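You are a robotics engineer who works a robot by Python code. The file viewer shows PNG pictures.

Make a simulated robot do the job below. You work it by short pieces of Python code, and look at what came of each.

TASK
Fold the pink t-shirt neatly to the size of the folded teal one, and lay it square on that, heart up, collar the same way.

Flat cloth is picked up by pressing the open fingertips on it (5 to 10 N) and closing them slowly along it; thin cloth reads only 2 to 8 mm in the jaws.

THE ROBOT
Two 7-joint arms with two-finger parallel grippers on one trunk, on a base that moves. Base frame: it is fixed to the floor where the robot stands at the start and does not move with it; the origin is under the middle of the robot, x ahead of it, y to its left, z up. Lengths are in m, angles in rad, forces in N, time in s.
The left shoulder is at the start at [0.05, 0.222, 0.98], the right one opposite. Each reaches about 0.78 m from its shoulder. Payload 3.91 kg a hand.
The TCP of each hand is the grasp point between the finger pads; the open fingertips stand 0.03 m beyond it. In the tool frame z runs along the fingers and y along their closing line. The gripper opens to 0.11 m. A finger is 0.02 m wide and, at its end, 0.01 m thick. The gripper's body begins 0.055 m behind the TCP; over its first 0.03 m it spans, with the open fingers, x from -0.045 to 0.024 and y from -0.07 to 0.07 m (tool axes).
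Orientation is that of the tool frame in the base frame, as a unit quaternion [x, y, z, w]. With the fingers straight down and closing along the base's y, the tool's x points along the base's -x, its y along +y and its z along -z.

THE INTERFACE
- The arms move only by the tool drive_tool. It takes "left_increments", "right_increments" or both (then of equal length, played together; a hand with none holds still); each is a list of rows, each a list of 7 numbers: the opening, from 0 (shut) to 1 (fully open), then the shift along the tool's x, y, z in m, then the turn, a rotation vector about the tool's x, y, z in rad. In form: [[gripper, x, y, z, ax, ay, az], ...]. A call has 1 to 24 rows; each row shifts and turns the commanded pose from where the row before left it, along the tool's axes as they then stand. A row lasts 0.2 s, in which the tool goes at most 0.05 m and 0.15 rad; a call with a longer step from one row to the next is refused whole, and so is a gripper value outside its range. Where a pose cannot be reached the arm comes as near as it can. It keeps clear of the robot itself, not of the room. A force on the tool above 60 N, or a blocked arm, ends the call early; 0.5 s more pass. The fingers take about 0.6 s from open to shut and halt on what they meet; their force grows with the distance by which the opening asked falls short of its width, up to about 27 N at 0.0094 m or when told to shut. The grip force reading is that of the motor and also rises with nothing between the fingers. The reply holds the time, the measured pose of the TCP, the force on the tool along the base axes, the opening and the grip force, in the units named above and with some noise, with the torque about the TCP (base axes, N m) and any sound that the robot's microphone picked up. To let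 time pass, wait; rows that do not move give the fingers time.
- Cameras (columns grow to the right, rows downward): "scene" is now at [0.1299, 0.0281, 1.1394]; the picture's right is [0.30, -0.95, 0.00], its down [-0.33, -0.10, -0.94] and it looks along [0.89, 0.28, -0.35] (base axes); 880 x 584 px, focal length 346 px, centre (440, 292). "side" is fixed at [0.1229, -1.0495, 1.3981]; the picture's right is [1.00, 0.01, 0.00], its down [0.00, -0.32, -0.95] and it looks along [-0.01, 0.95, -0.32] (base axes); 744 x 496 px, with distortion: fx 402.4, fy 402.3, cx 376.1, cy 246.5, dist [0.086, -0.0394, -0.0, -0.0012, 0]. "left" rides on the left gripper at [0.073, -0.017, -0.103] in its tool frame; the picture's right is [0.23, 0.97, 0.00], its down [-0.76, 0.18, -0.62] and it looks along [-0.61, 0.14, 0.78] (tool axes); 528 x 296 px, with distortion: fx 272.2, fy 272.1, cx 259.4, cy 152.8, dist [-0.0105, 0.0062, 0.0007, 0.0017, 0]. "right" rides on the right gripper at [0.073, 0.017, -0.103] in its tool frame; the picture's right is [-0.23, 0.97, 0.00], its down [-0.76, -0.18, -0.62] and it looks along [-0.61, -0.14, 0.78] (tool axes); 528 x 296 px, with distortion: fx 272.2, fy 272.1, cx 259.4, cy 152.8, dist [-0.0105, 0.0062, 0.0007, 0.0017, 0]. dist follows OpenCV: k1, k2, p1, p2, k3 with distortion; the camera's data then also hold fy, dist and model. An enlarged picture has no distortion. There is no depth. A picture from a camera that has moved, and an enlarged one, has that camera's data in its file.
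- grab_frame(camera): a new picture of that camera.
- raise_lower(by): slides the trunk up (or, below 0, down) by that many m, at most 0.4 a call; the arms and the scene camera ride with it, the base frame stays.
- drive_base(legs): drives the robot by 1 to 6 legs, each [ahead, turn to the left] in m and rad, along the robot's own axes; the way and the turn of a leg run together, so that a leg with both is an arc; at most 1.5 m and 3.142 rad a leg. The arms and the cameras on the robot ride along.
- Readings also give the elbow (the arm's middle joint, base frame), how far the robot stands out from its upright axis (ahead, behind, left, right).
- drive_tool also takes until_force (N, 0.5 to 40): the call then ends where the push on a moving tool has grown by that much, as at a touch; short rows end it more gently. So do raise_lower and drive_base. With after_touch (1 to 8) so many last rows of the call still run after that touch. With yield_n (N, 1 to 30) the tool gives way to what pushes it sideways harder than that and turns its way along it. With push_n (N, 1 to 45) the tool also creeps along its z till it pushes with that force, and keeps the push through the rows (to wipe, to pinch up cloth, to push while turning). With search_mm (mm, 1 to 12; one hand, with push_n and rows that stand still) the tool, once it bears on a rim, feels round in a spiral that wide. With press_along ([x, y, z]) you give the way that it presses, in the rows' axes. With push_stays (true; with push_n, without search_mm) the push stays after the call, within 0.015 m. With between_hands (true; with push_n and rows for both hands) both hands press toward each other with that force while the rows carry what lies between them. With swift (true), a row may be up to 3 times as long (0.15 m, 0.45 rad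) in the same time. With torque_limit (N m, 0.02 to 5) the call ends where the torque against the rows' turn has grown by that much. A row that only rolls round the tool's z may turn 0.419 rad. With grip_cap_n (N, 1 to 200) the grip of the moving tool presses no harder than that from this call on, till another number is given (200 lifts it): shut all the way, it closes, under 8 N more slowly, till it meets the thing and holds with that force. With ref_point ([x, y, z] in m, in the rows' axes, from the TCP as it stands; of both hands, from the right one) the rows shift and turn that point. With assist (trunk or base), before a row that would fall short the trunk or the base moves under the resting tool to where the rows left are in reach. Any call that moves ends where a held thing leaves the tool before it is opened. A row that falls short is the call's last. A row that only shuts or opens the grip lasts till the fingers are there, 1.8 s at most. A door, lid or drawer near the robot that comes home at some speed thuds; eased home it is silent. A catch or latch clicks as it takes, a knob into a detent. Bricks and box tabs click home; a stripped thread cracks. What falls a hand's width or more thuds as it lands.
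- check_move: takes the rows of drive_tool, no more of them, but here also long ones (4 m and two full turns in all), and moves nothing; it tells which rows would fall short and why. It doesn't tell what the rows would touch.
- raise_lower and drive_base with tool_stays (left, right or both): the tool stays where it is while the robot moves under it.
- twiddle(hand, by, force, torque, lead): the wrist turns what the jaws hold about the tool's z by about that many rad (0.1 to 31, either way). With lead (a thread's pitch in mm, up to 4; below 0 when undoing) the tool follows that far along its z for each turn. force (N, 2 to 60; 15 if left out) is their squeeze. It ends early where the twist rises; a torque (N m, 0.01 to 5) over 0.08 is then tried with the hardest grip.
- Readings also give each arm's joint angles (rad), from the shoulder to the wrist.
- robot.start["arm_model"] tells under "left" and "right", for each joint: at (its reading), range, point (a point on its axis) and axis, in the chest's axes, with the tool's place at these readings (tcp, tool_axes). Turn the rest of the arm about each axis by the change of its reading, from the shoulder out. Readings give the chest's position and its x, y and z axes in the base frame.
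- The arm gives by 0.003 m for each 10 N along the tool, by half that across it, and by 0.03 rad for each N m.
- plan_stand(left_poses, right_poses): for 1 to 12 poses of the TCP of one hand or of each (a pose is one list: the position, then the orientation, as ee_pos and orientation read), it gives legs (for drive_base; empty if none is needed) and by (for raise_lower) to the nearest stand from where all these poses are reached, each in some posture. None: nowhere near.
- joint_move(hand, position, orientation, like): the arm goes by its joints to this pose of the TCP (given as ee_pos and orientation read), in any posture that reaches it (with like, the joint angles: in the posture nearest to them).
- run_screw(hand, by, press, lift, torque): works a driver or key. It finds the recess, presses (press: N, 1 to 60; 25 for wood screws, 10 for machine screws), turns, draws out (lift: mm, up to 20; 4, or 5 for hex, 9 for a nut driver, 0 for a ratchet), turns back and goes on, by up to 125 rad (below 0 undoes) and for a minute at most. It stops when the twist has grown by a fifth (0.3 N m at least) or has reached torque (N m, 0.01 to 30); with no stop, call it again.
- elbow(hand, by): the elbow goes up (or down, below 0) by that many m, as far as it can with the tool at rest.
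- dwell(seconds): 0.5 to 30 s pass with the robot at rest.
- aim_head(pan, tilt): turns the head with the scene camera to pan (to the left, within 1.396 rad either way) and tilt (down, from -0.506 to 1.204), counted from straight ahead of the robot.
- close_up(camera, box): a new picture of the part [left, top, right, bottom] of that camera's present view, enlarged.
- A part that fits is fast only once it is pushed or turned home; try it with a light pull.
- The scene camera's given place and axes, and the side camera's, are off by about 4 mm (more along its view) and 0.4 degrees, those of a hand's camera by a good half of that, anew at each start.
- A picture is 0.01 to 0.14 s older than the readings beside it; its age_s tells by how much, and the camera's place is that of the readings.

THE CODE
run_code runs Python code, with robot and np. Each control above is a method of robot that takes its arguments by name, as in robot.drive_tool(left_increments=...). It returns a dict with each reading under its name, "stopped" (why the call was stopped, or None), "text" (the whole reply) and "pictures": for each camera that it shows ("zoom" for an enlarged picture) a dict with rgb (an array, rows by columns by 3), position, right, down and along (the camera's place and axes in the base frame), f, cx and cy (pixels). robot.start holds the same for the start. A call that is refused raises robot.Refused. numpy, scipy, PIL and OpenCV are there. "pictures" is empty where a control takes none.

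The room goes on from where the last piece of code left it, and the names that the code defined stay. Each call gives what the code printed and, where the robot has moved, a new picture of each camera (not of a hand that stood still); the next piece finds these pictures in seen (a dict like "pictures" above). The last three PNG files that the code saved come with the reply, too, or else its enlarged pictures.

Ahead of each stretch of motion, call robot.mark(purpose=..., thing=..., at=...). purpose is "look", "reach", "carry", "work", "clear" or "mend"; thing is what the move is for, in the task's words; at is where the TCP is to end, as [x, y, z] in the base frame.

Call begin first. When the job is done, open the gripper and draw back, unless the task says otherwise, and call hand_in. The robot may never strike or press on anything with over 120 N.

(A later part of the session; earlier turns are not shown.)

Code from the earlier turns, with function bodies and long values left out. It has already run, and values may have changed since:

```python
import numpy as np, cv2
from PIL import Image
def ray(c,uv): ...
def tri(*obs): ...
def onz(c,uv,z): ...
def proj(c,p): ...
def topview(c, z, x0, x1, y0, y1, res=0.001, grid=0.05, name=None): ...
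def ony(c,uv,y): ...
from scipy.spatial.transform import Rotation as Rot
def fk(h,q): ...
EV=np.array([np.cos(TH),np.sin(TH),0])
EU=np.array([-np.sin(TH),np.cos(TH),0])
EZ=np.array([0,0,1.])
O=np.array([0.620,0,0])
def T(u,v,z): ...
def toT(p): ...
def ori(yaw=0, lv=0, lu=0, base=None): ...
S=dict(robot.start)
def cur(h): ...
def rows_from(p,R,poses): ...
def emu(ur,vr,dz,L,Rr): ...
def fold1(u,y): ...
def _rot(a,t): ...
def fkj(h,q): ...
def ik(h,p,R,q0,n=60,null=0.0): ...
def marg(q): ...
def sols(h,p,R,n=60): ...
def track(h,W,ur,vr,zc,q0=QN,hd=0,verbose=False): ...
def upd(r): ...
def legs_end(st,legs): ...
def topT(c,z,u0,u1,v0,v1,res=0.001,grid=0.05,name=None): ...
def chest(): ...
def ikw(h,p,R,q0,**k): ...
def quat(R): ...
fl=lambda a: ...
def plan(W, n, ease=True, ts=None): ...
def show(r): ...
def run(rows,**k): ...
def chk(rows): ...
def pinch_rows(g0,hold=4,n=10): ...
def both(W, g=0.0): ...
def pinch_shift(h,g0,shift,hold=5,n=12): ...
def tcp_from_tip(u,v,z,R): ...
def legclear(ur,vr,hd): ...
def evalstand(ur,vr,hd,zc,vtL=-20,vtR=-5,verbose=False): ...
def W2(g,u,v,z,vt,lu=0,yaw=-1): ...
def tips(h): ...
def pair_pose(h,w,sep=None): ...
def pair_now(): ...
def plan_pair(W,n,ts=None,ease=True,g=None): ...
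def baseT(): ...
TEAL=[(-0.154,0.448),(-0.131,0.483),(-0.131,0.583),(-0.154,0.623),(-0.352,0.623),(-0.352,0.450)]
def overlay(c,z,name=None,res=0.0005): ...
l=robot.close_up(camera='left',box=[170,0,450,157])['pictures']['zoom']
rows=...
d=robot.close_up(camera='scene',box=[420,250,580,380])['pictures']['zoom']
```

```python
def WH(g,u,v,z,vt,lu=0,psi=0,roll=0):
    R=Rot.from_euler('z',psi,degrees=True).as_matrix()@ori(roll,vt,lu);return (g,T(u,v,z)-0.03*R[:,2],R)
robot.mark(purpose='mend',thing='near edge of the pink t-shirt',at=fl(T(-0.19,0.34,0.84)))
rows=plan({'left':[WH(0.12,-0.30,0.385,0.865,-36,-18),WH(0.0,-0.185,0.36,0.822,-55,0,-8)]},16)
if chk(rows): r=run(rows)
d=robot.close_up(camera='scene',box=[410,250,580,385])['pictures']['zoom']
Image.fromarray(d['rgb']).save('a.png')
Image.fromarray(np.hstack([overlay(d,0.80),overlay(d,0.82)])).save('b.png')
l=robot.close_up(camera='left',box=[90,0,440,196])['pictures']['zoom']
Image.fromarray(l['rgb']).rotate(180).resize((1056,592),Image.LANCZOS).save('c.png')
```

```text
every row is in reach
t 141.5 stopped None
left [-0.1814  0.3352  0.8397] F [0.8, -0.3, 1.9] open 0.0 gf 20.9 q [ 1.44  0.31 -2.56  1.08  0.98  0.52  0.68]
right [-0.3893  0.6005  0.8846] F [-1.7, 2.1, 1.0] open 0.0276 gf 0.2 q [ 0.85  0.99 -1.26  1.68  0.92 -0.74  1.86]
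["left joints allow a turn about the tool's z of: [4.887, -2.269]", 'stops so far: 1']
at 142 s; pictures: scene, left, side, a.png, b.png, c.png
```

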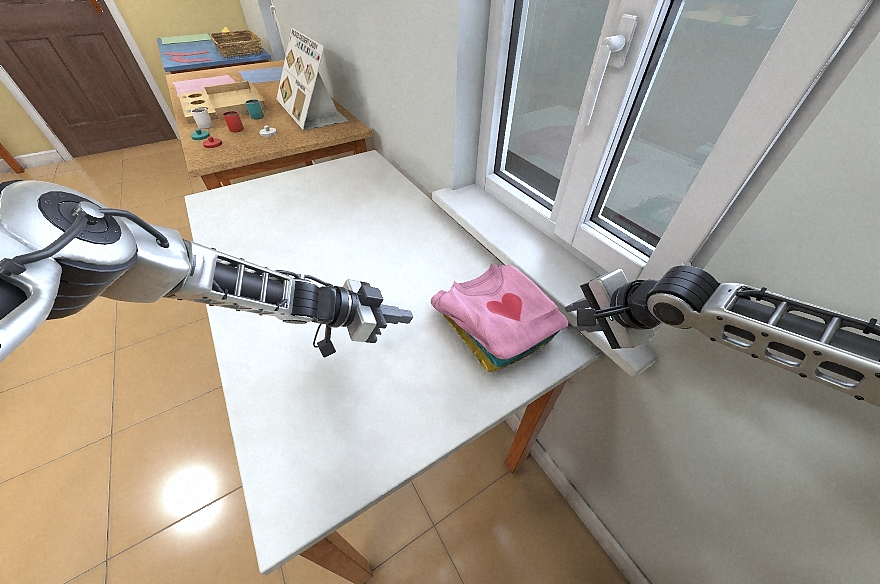

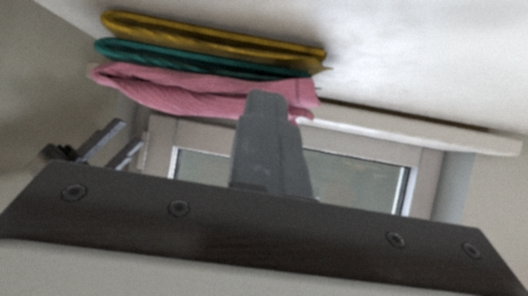

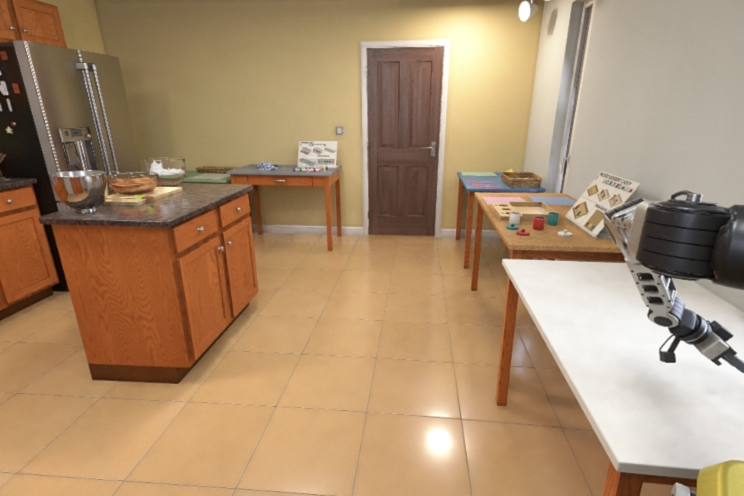

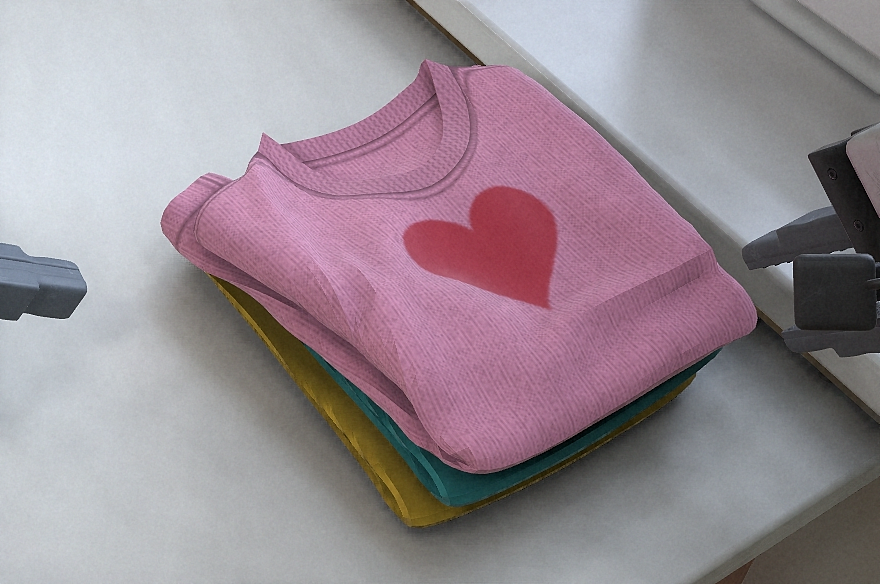

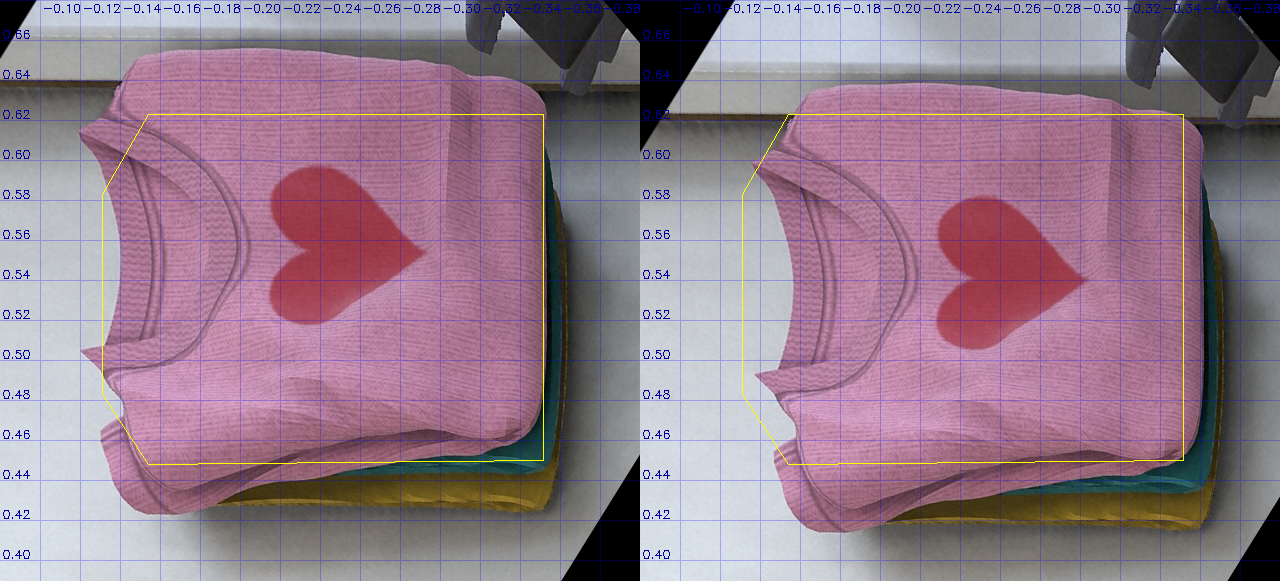

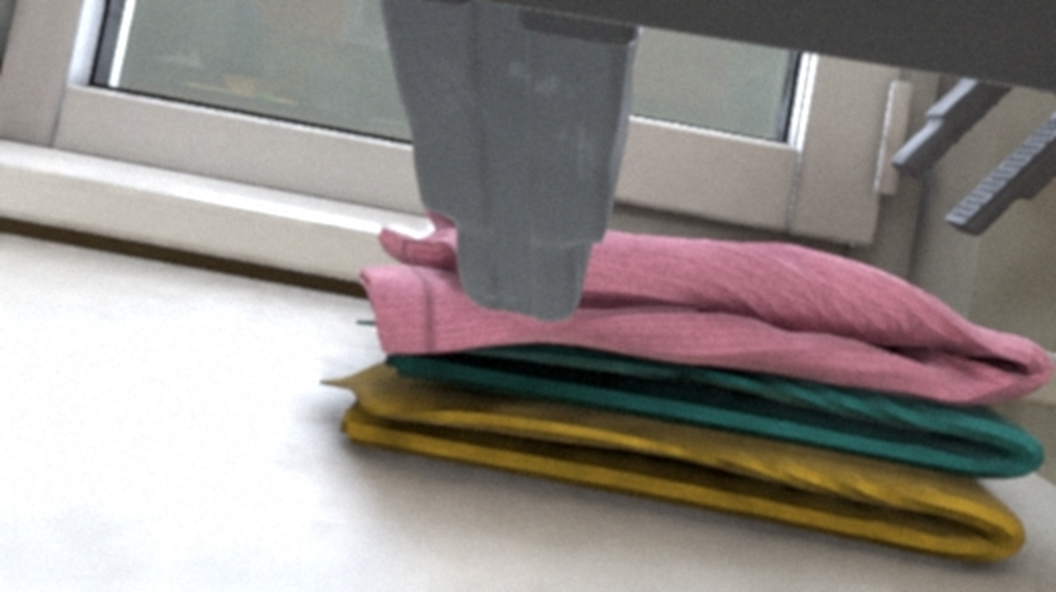

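```python
def elev(c,v,u0=-0.38,u1=-0.09,z0=0.745,z1=0.86,res=0.0003,grid=0.01):
    us=np.arange(u1,u0,-res);zs=np.arange(z1,z0,-res);Z,U=np.meshgrid(zs,us,indexing='ij')
    Pw=O+U[...,None]*EU+v*EV+Z[...,None]*EZ;q=Pw-c['position'];dd=q@c['along']
    x=c['cx']+c['f']*(q@c['right'])/dd;y=c['cy']+c['f']*(q@c['down'])/dd
    im=cv2.remap(np.ascontiguousarray(c['rgb']),x.astype(np.float32),y.astype(np.float32),cv2.INTER_LINEAR);ov=im.copy()
    for g in np.arange(0.75,z1,grid):
        r_=int((z1-g)/res);cv2.line(ov,(0,r_),(2000,r_),(0,0,255),1)
    for g in np.arange(-0.36,u1,0.02):
        r_=int((u1-g)/res);cv2.line(ov,(r_,0),(r_,2000),(0,0,255),1)
    im=cv2.addWeighted(im,0.75,ov,0.25,0)
    for g in np.arange(0.75,z1,grid): cv2.putText(im,'%.2f'%g,(2,int((z1-g)/res)),0,0.4,(0,0,160),1)
    for g in np.arange(-0.36,u1,0.02): cv2.putText(im,'%.2f'%g,(int((u1-g)/res)-18,12),0,0.4,(0,0,160),1)
    return im
Image.fromarray(np.vstack([elev(l,0.43),elev(l,0.45)])).save('a.png')
H,Wd=l['rgb'].shape[:2]
un=lambda x,y:(Wd-1-x/2,H-1-y/2)
for k,(s1,s2) in {'hem top':((208,174),(362,272)),'collar N':((264,133),(380,234)),'nose N':((475,472),(1048,372)),'groove':((385,380),(830,340)),'hem outer':((161,222),(378,335))}.items():
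    p,e=tri((d,s1),(l,un(*s2)));print(k,toT(p),np.round(e,4))
print(toT(l['position']))
```

```text
hem top [-0.1321  0.4643  0.7979] [0.0022 0.0022]
collar N [-0.1291  0.5008  0.8063] [0.0022 0.0022]
nose N [-0.3478  0.463   0.8052] [0.0005 0.0005]
groove [-0.2827  0.4639  0.8007] [0.0025 0.0025]
hem outer [-0.1444  0.4294  0.7895] [0.0044 0.0044]
[-0.1814  0.2081  0.8388]
at 142 s; pictures: a.png
```

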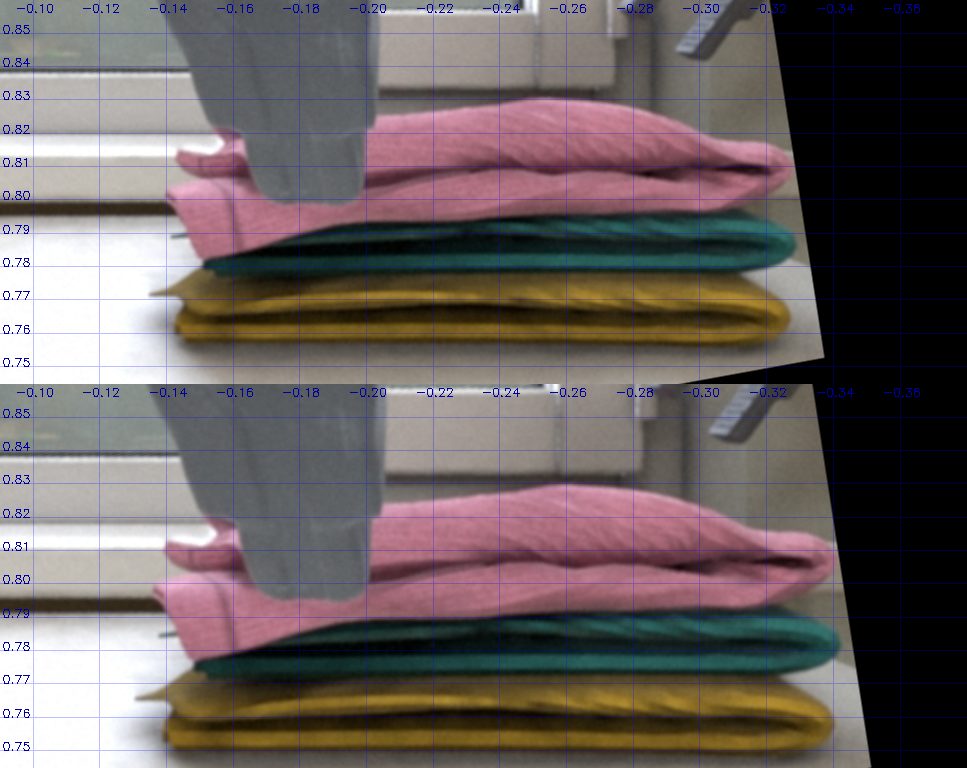

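```python
print(toT(S['left_elbow']),S['trunk travel left (down, up)'])
for psi,vt,dz in((0,-55,0),(8,-55,0),(8,-60,0),(15,-60,0),(0,-55,0.06),(0,-60,0.06)):
    W=[WH(0.22,-0.185,0.41,0.802+dz,vt,0,psi),WH(0.22,-0.185,0.45,0.801+dz,vt,0,psi),WH(0.22,-0.185,0.49,0.803+dz,vt,0,psi)]
    print(psi,vt,dz,robot.check_move(left_increments=rows_from(*cur('left'),W))['text'][:220])
```

```text
[-0.2504  0.0289  1.177 ] [-0.474, 0.008]
0 -55 0 every row is in reach
8 -55 0 every row is in reach
8 -60 0 every row is in reach
15 -60 0 every row is in reach
0 -55 0.06 every row is in reach
0 -60 0.06 every row is in reach
at 142 s; pictures: scene, side
```

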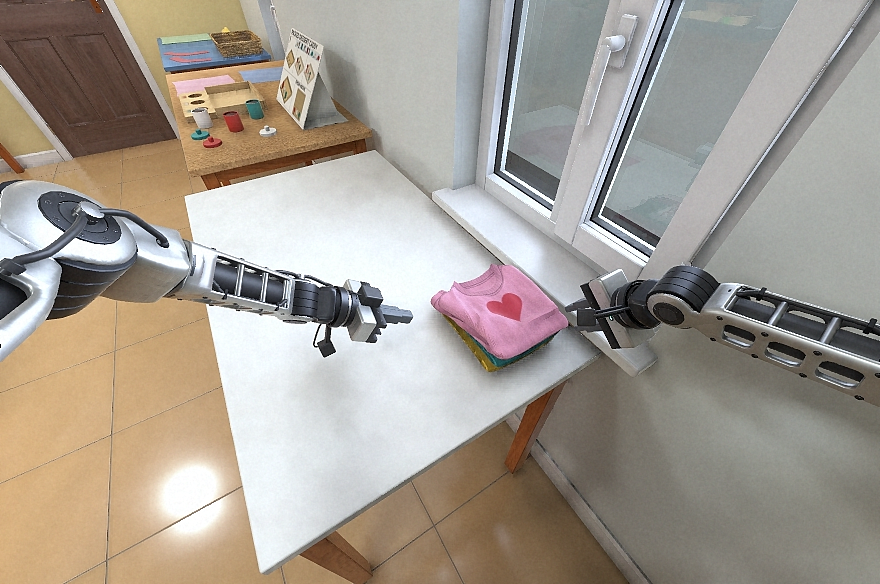

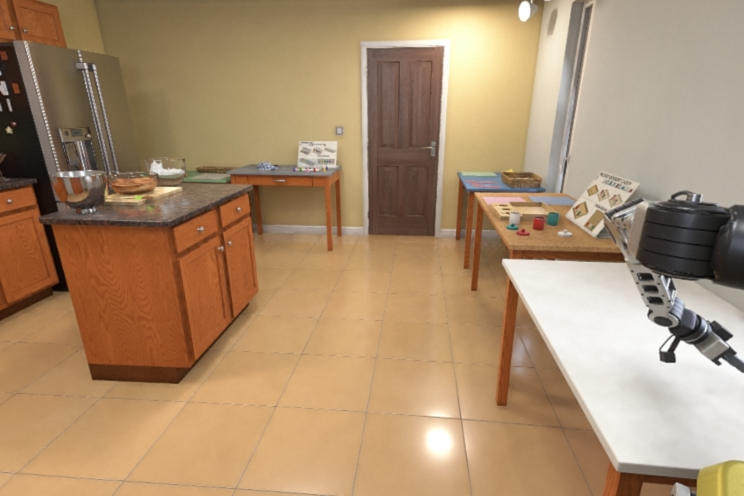

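```python
robot.mark(purpose='mend',thing='near edge of the pink t-shirt',at=fl(T(-0.185,0.43,0.816)))
rows=plan({'left':[WH(0.2,-0.185,0.405,0.801,-60,0,3),WH(0.2,-0.185,0.455,0.801,-60,0,3)]},14,ts=[0.4,1])
r=run(rows)
def look(tag=''):
    global d,l
    d=robot.close_up(camera='scene',box=[410,250,580,385])['pictures']['zoom']
    Image.fromarray(d['rgb']).save('a.png')
    Image.fromarray(np.hstack([overlay(d,0.795),overlay(d,0.815)])).save('b.png')
    l=robot.close_up(camera='left',box=[40,0,440,224])['pictures']['zoom']
    Image.fromarray(l['rgb']).rotate(180).resize((1056,592),Image.LANCZOS).save('c.png')
look();print(tips('left'))
```

```text
t 144.7 stopped None
left [-0.186   0.4283  0.8161] F [-0.5, 0.7, 3.0] open 0.0223 gf 0.0 q [ 1.18  0.1  -2.28  0.71  0.95  0.37  0.75]
right [-0.3893  0.6002  0.8845] F [-1.4, 2.1, 1.1] open 0.0276 gf 0.1 q [ 0.85  0.99 -1.26  1.68  0.92 -0.74  1.86]
["left joints allow a turn about the tool's z of: [4.712, -2.269]", 'stops so far: 1']
[-0.1846  0.4542  0.8011]
at 145 s; pictures: scene, left, side, a.png, b.png, c.png
```

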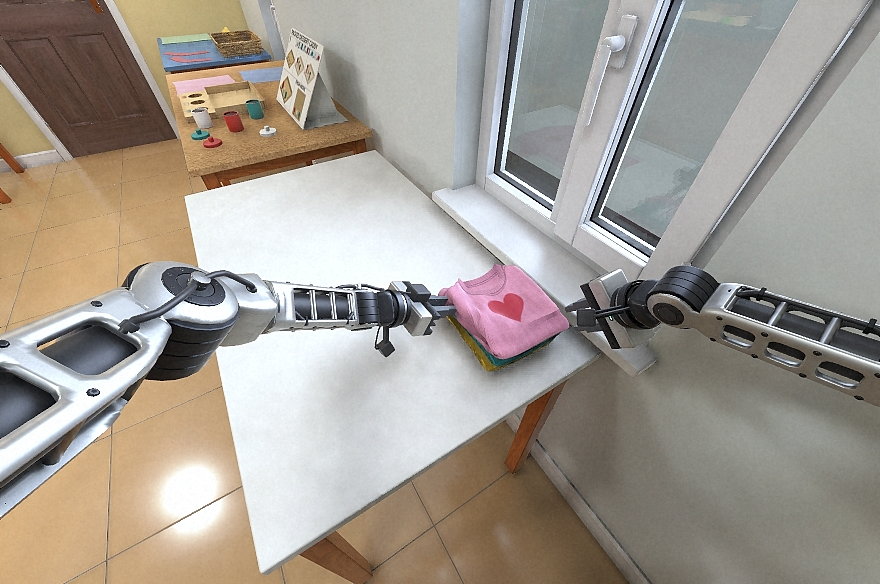

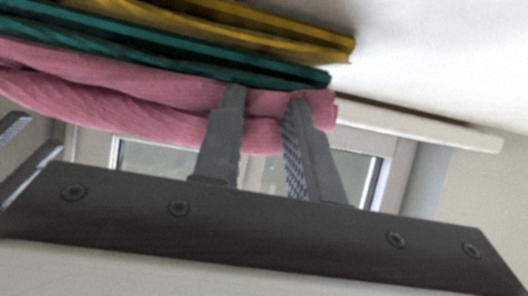

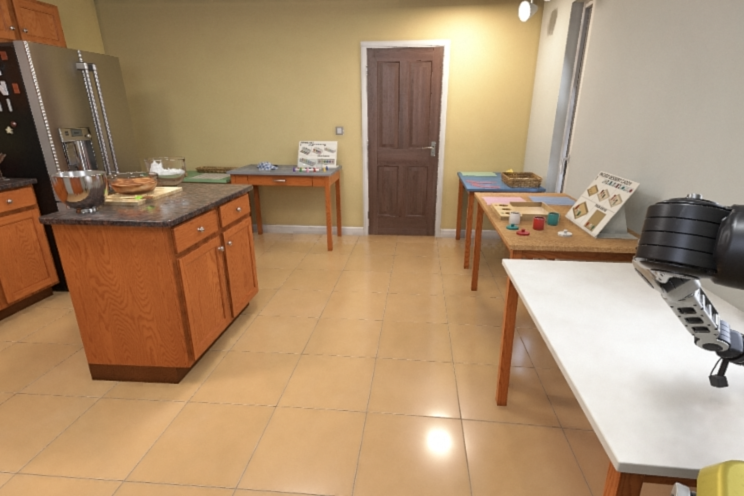

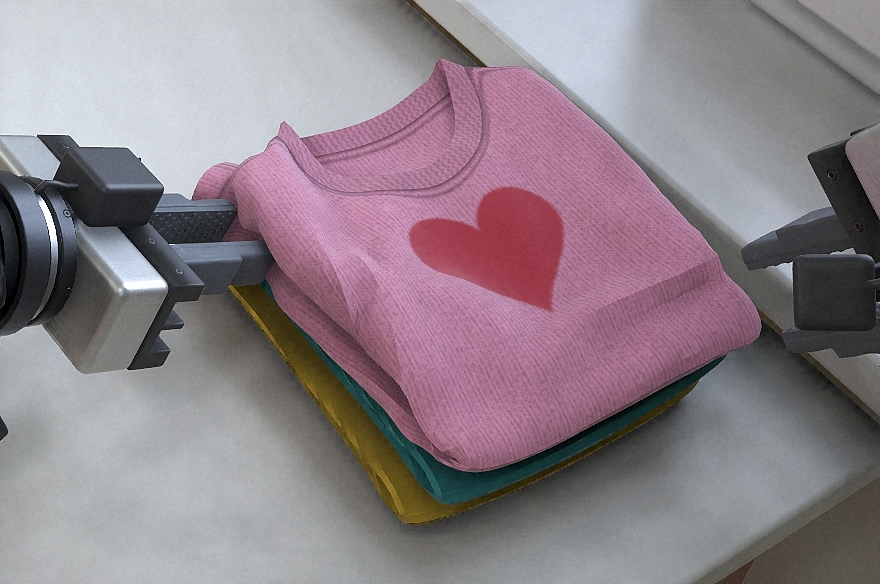

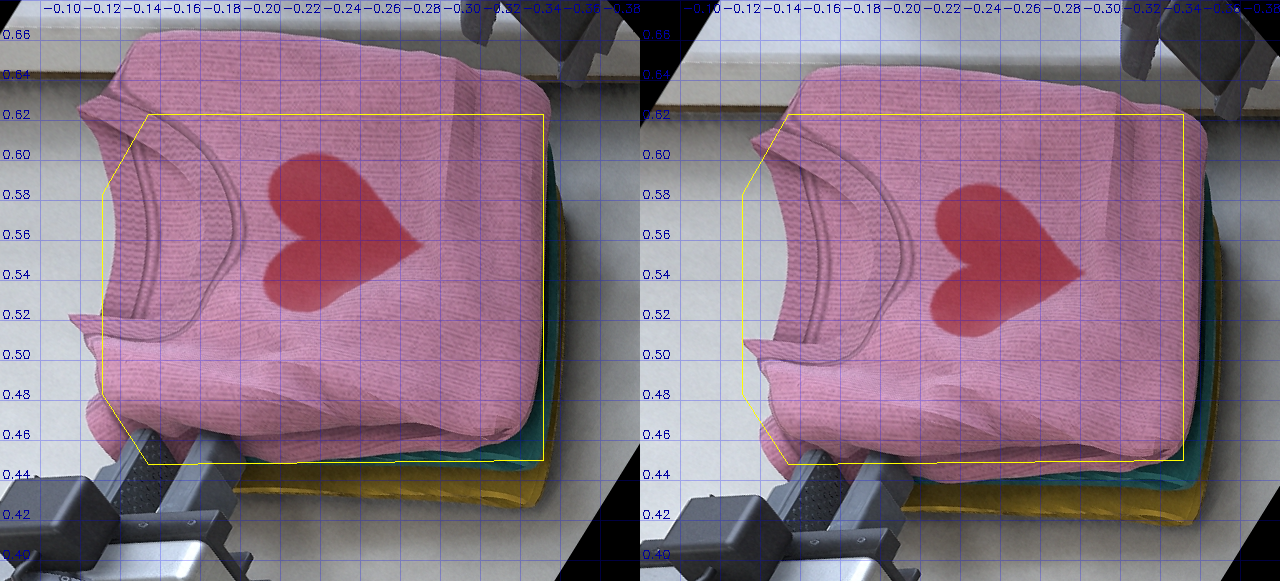

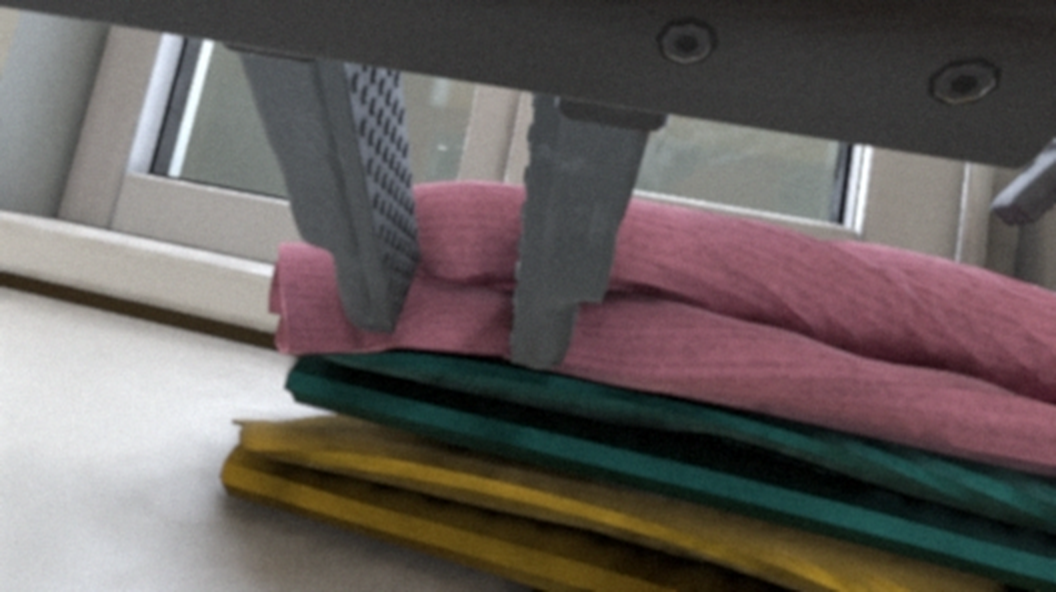

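```python
print(toT(S['chest position']))
for u,vt,lu,dz in((-0.19,-15,-35,0),(-0.19,-25,-35,0),(-0.205,-25,-35,0),(-0.19,-30,-35,0),(-0.19,-15,-35,0.06),(-0.18,-15,-35,0.1),(-0.18,-10,-35,0.12)):
    W=[WH(0,-0.27,0.65,0.86+dz,vt,lu),WH(0,u,0.668,0.84+dz,vt,lu),WH(0,u,0.668,0.804+dz,vt,lu),WH(0,u,0.636,0.802+dz,vt,lu)]
    print(u,vt,lu,dz,robot.check_move(right_increments=rows_from(*cur('right'),W))['text'][:200])
```

```text
[-0.6926  0.1108  1.2324]
-0.19 -15 -35 0 right hand would fall short: row 3 (row 3: the arm is stretched; short by 0.018 m and 0.0 rad; another posture of the arm reaches the last pose; with assist the robot looks for a place from which the 
-0.19 -25 -35 0 right hand would fall short: row 3 (row 3: the arm is stretched; short by 0.003 m and 0.0 rad; another posture of the arm reaches the last pose; with assist the robot looks for a place from which the 
-0.205 -25 -35 0 every row is in reach
-0.19 -30 -35 0 every row is in reach
-0.19 -15 -35 0.06 every row is in reach
-0.18 -15 -35 0.1 every row is in reach
-0.18 -10 -35 0.12 every row is in reach
at 145 s; pictures: scene, side
```

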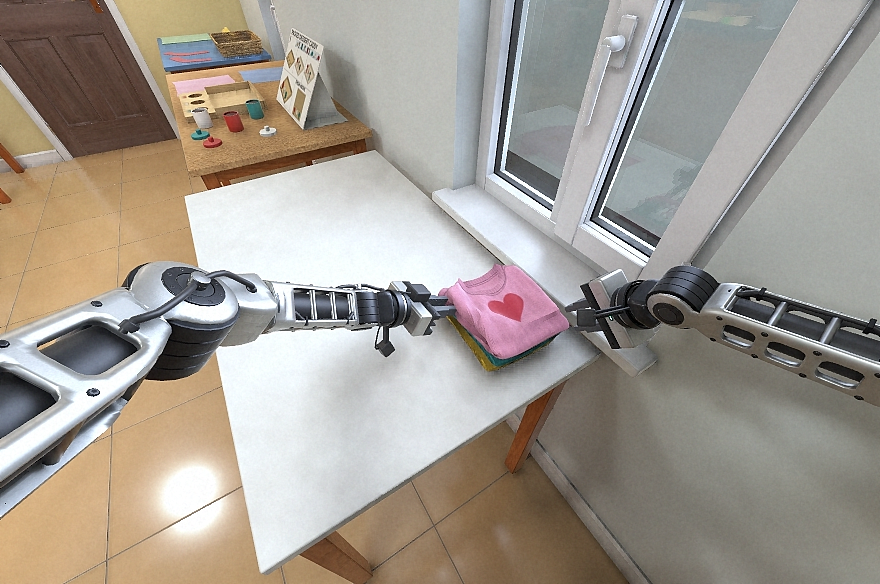

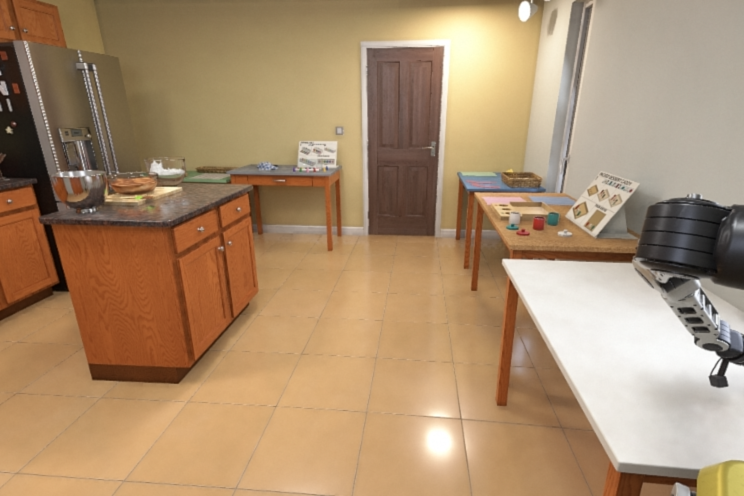

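```python
W=[WH(0,-0.27,0.65,0.96,-15,-28),WH(0,-0.19,0.668,0.94,-15,-28),WH(0,-0.19,0.668,0.904,-15,-28),WH(0,-0.19,0.636,0.902,-15,-28)]
if chk({'right_increments':rows_from(*cur('right'),W)}):
    robot.mark(purpose='mend',thing='far edge of the pink t-shirt',at=fl(T(-0.204,0.66,0.84)))
    r=upd(robot.raise_lower(by=-0.10,tool_stays='both'));show(r);print(toT(S['right_elbow']),toT(S['chest position']),tips('left'))
    if r['stopped'] is None:
        rows=plan({'right':[WH(0.1,-0.28,0.645,0.862,-10,-31),WH(0,-0.195,0.668,0.84,-15,-28),WH(0,-0.19,0.668,0.812,-15,-28)]},14)
        if chk(rows): r=run(rows);print(toT(S['right_elbow']),tips('right'))
d=robot.close_up(camera='scene',box=[410,235,590,385])['pictures']['zoom'];Image.fromarray(d['rgb']).save('a.png')
```

```text
every row is in reach
t 146.9 stopped None
left [-0.1861  0.4283  0.817 ] F [0.5, -0.5, 1.7] open 0.0223 gf 0.0 q [ 1.42  0.3  -2.15  1.16  0.94  0.14  0.7 ]
right [-0.3894  0.6008  0.8856] F [-0.9, 2.7, 0.8] open 0.0276 gf 0.0 q [ 1.01  1.08 -1.18  1.85  1.08 -0.96  1.84]
[-0.7845  0.6138  1.056 ] [-0.6927  0.1108  1.1327] [-0.1848  0.4542  0.802 ]
every row is in reach
t 150.3 stopped None
left [-0.1863  0.4284  0.8161] F [0.1, 0.1, 1.9] open 0.0223 gf 0.1 q [ 1.42  0.3  -2.15  1.16  0.94  0.14  0.7 ]
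right [-0.2033  0.66    0.8366] F [-0.4, 2.5, 0.9] open 0.0 gf 20.8 q [ 1.24  0.25 -1.23  0.57  1.02 -0.92  1.44]
["right joints allow a turn about the tool's z of: [1.571, -4.538]", 'stops so far: 1']
[-0.5591  0.52    1.044 ] [-0.1897  0.6677  0.811 ]
at 150 s; pictures: scene, right, side, a.png
```

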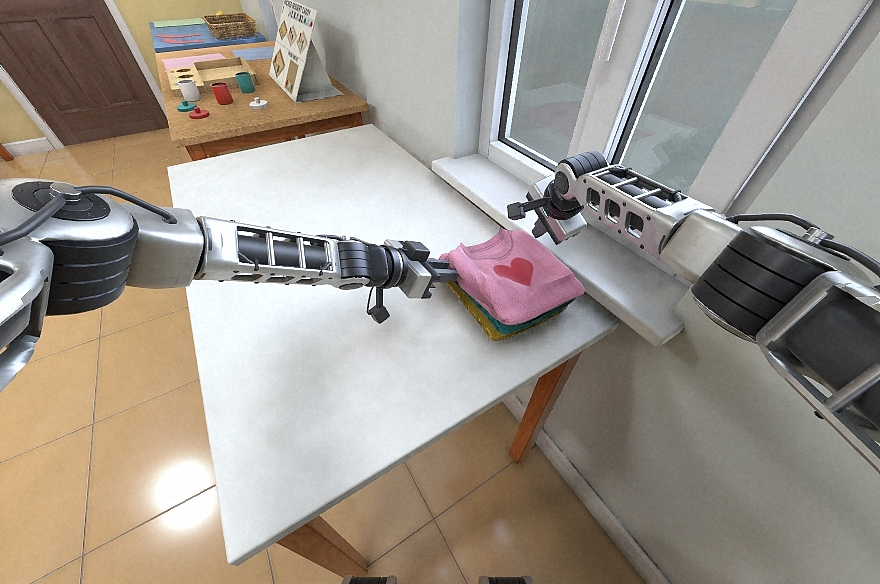

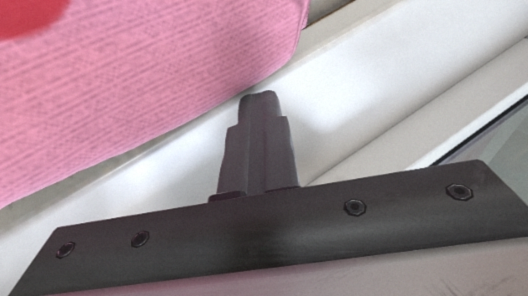

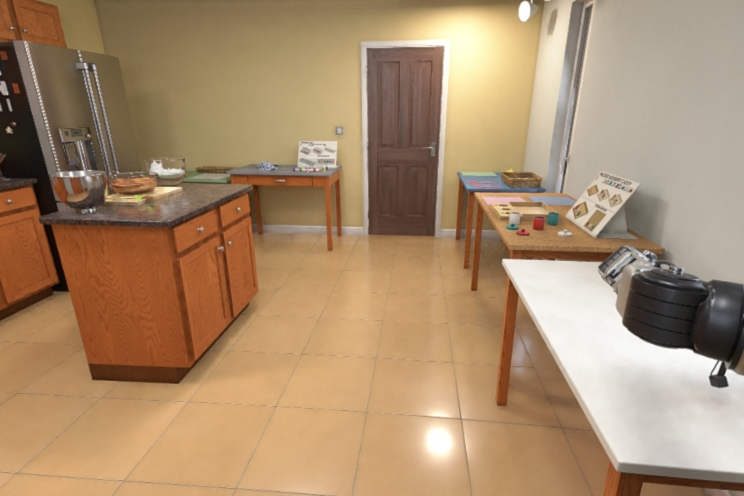

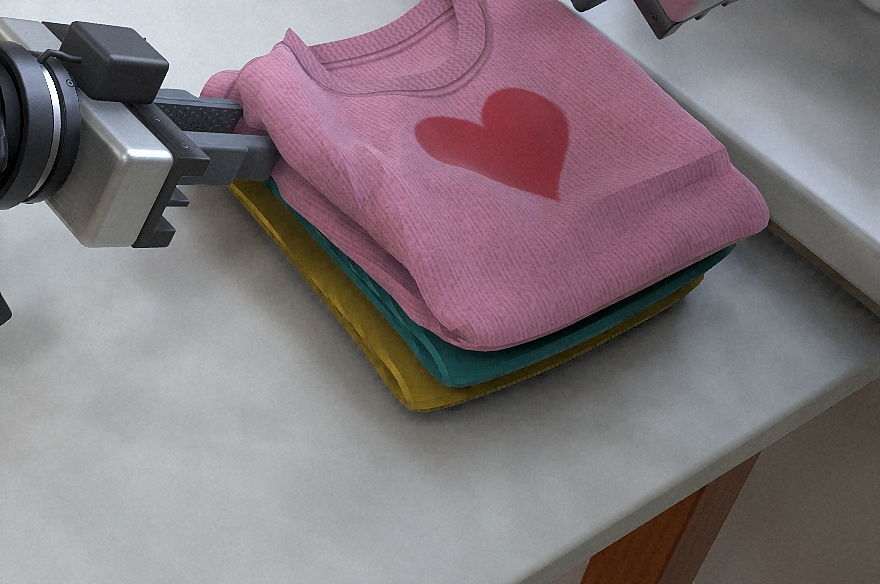

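```python
robot.mark(purpose='mend',thing='far edge of the pink t-shirt',at=fl(T(-0.204,0.623,0.828)))
rows=plan({'right':[WH(0,-0.19,0.660,0.802,-15,-28),WH(0,-0.19,0.631,0.802,-15,-28)]},11)
r=run(rows);print(tips('right'))
def look():
    global d,l
    d=robot.close_up(camera='scene',box=[420,210,600,350])['pictures']['zoom']
    Image.fromarray(d['rgb']).save('a.png')
    Image.fromarray(np.hstack([overlay(d,0.795),overlay(d,0.818)])).save('b.png')
    l=robot.close_up(camera='left',box=[40,0,440,224])['pictures']['zoom']
    Image.fromarray(l['rgb']).rotate(180).resize((1056,592),Image.LANCZOS).save('c.png')
look()
```

```text
t 152.9 stopped None
left [-0.1865  0.4282  0.8161] F [0.0, 0.1, 2.0] open 0.0223 gf 0.1 q [ 1.42  0.3  -2.15  1.16  0.94  0.14  0.7 ]
right [-0.2039  0.6236  0.8287] F [2.7, 3.4, 3.1] open 0.0 gf 20.9 q [ 1.2   0.3  -1.26  0.79  0.91 -0.96  1.64]
["right joints allow a turn about the tool's z of: [1.396, -4.712]", 'stops so far: 1']
[-0.1902  0.6315  0.8032]
at 153 s; pictures: scene, right, side, a.png, b.png, c.png
```

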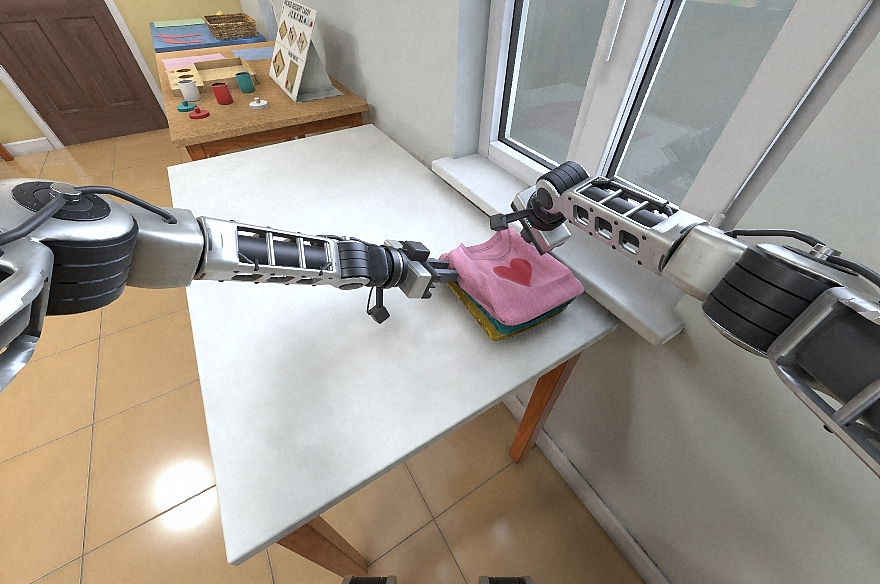

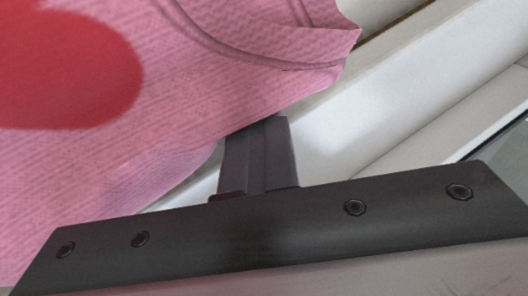

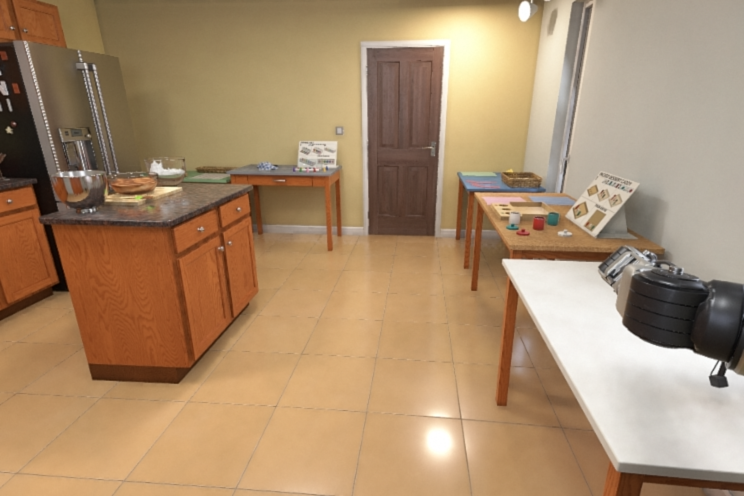

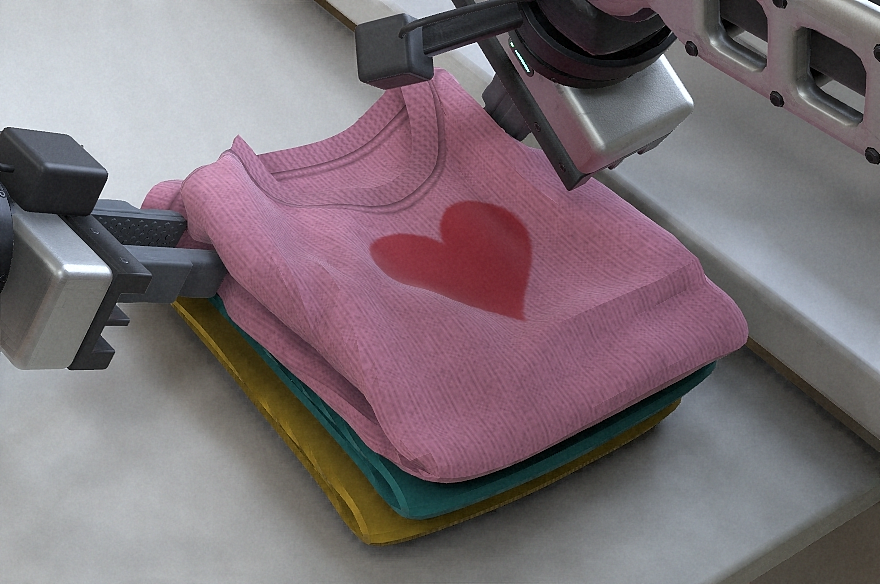

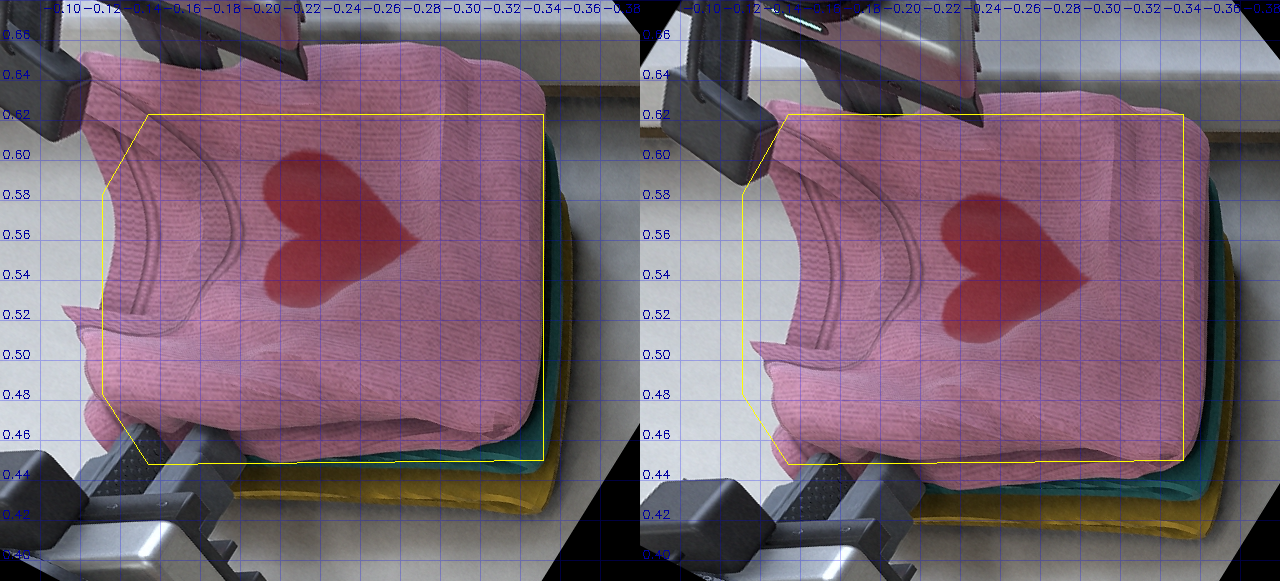

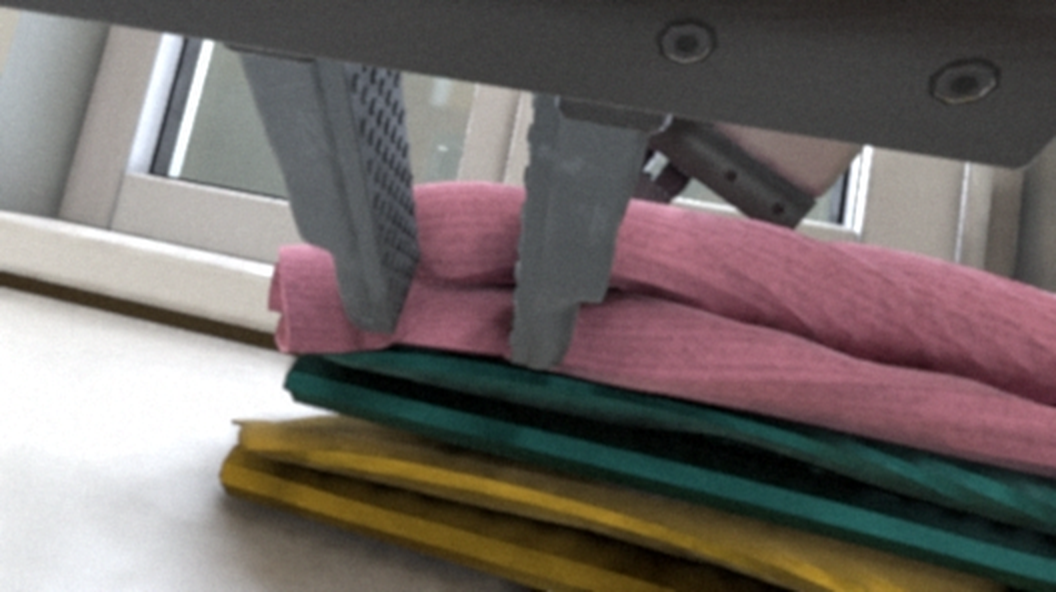

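```python
robot.mark(purpose='clear',thing='pink t-shirt',at=fl(T(-0.19,0.33,0.85)))
WL=[WH(0.2,-0.186,0.43,0.803,-60,0,3),WH(0.2,-0.188,0.40,0.812,-60,0,3),WH(0.6,-0.195,0.35,0.835,-57,0,0),WH(1.0,-0.21,0.30,0.85,-55,0,-5)]
WR=[WH(0,-0.19,0.652,0.806,-15,-28),WH(0,-0.197,0.667,0.83,-15,-28),WH(0.3,-0.26,0.655,0.885,-13,-28),WH(1.0,-0.37,0.60,0.93,-10,-25)]
rows=plan({'left':WL,'right':WR},20,ts=[0.22,0.4,0.68,1])
if chk(rows): r=run(rows);print(toT(S['right_elbow']))
look()
```

```text
every row is in reach
t 157.4 stopped None
left [-0.208   0.2757  0.8663] F [0.4, 0.2, 1.9] open 0.11 gf 0.1 q [ 1.81  0.7  -2.48  1.73  0.82  0.22  0.73]
right [-0.383   0.5948  0.9562] F [-0.6, 1.6, 1.4] open 0.1097 gf 0.1 q [ 1.26  0.97 -1.19  1.84  1.14 -1.36  1.89]
["left joints allow a turn about the tool's z of: [5.411, -2.443]", "right joints allow a turn about the tool's z of: [1.222, -4.887]", 'stops so far: 1']
[-0.7408  0.6189  1.083 ]
at 157 s; pictures: scene, right, left, side, a.png, b.png, c.png
```

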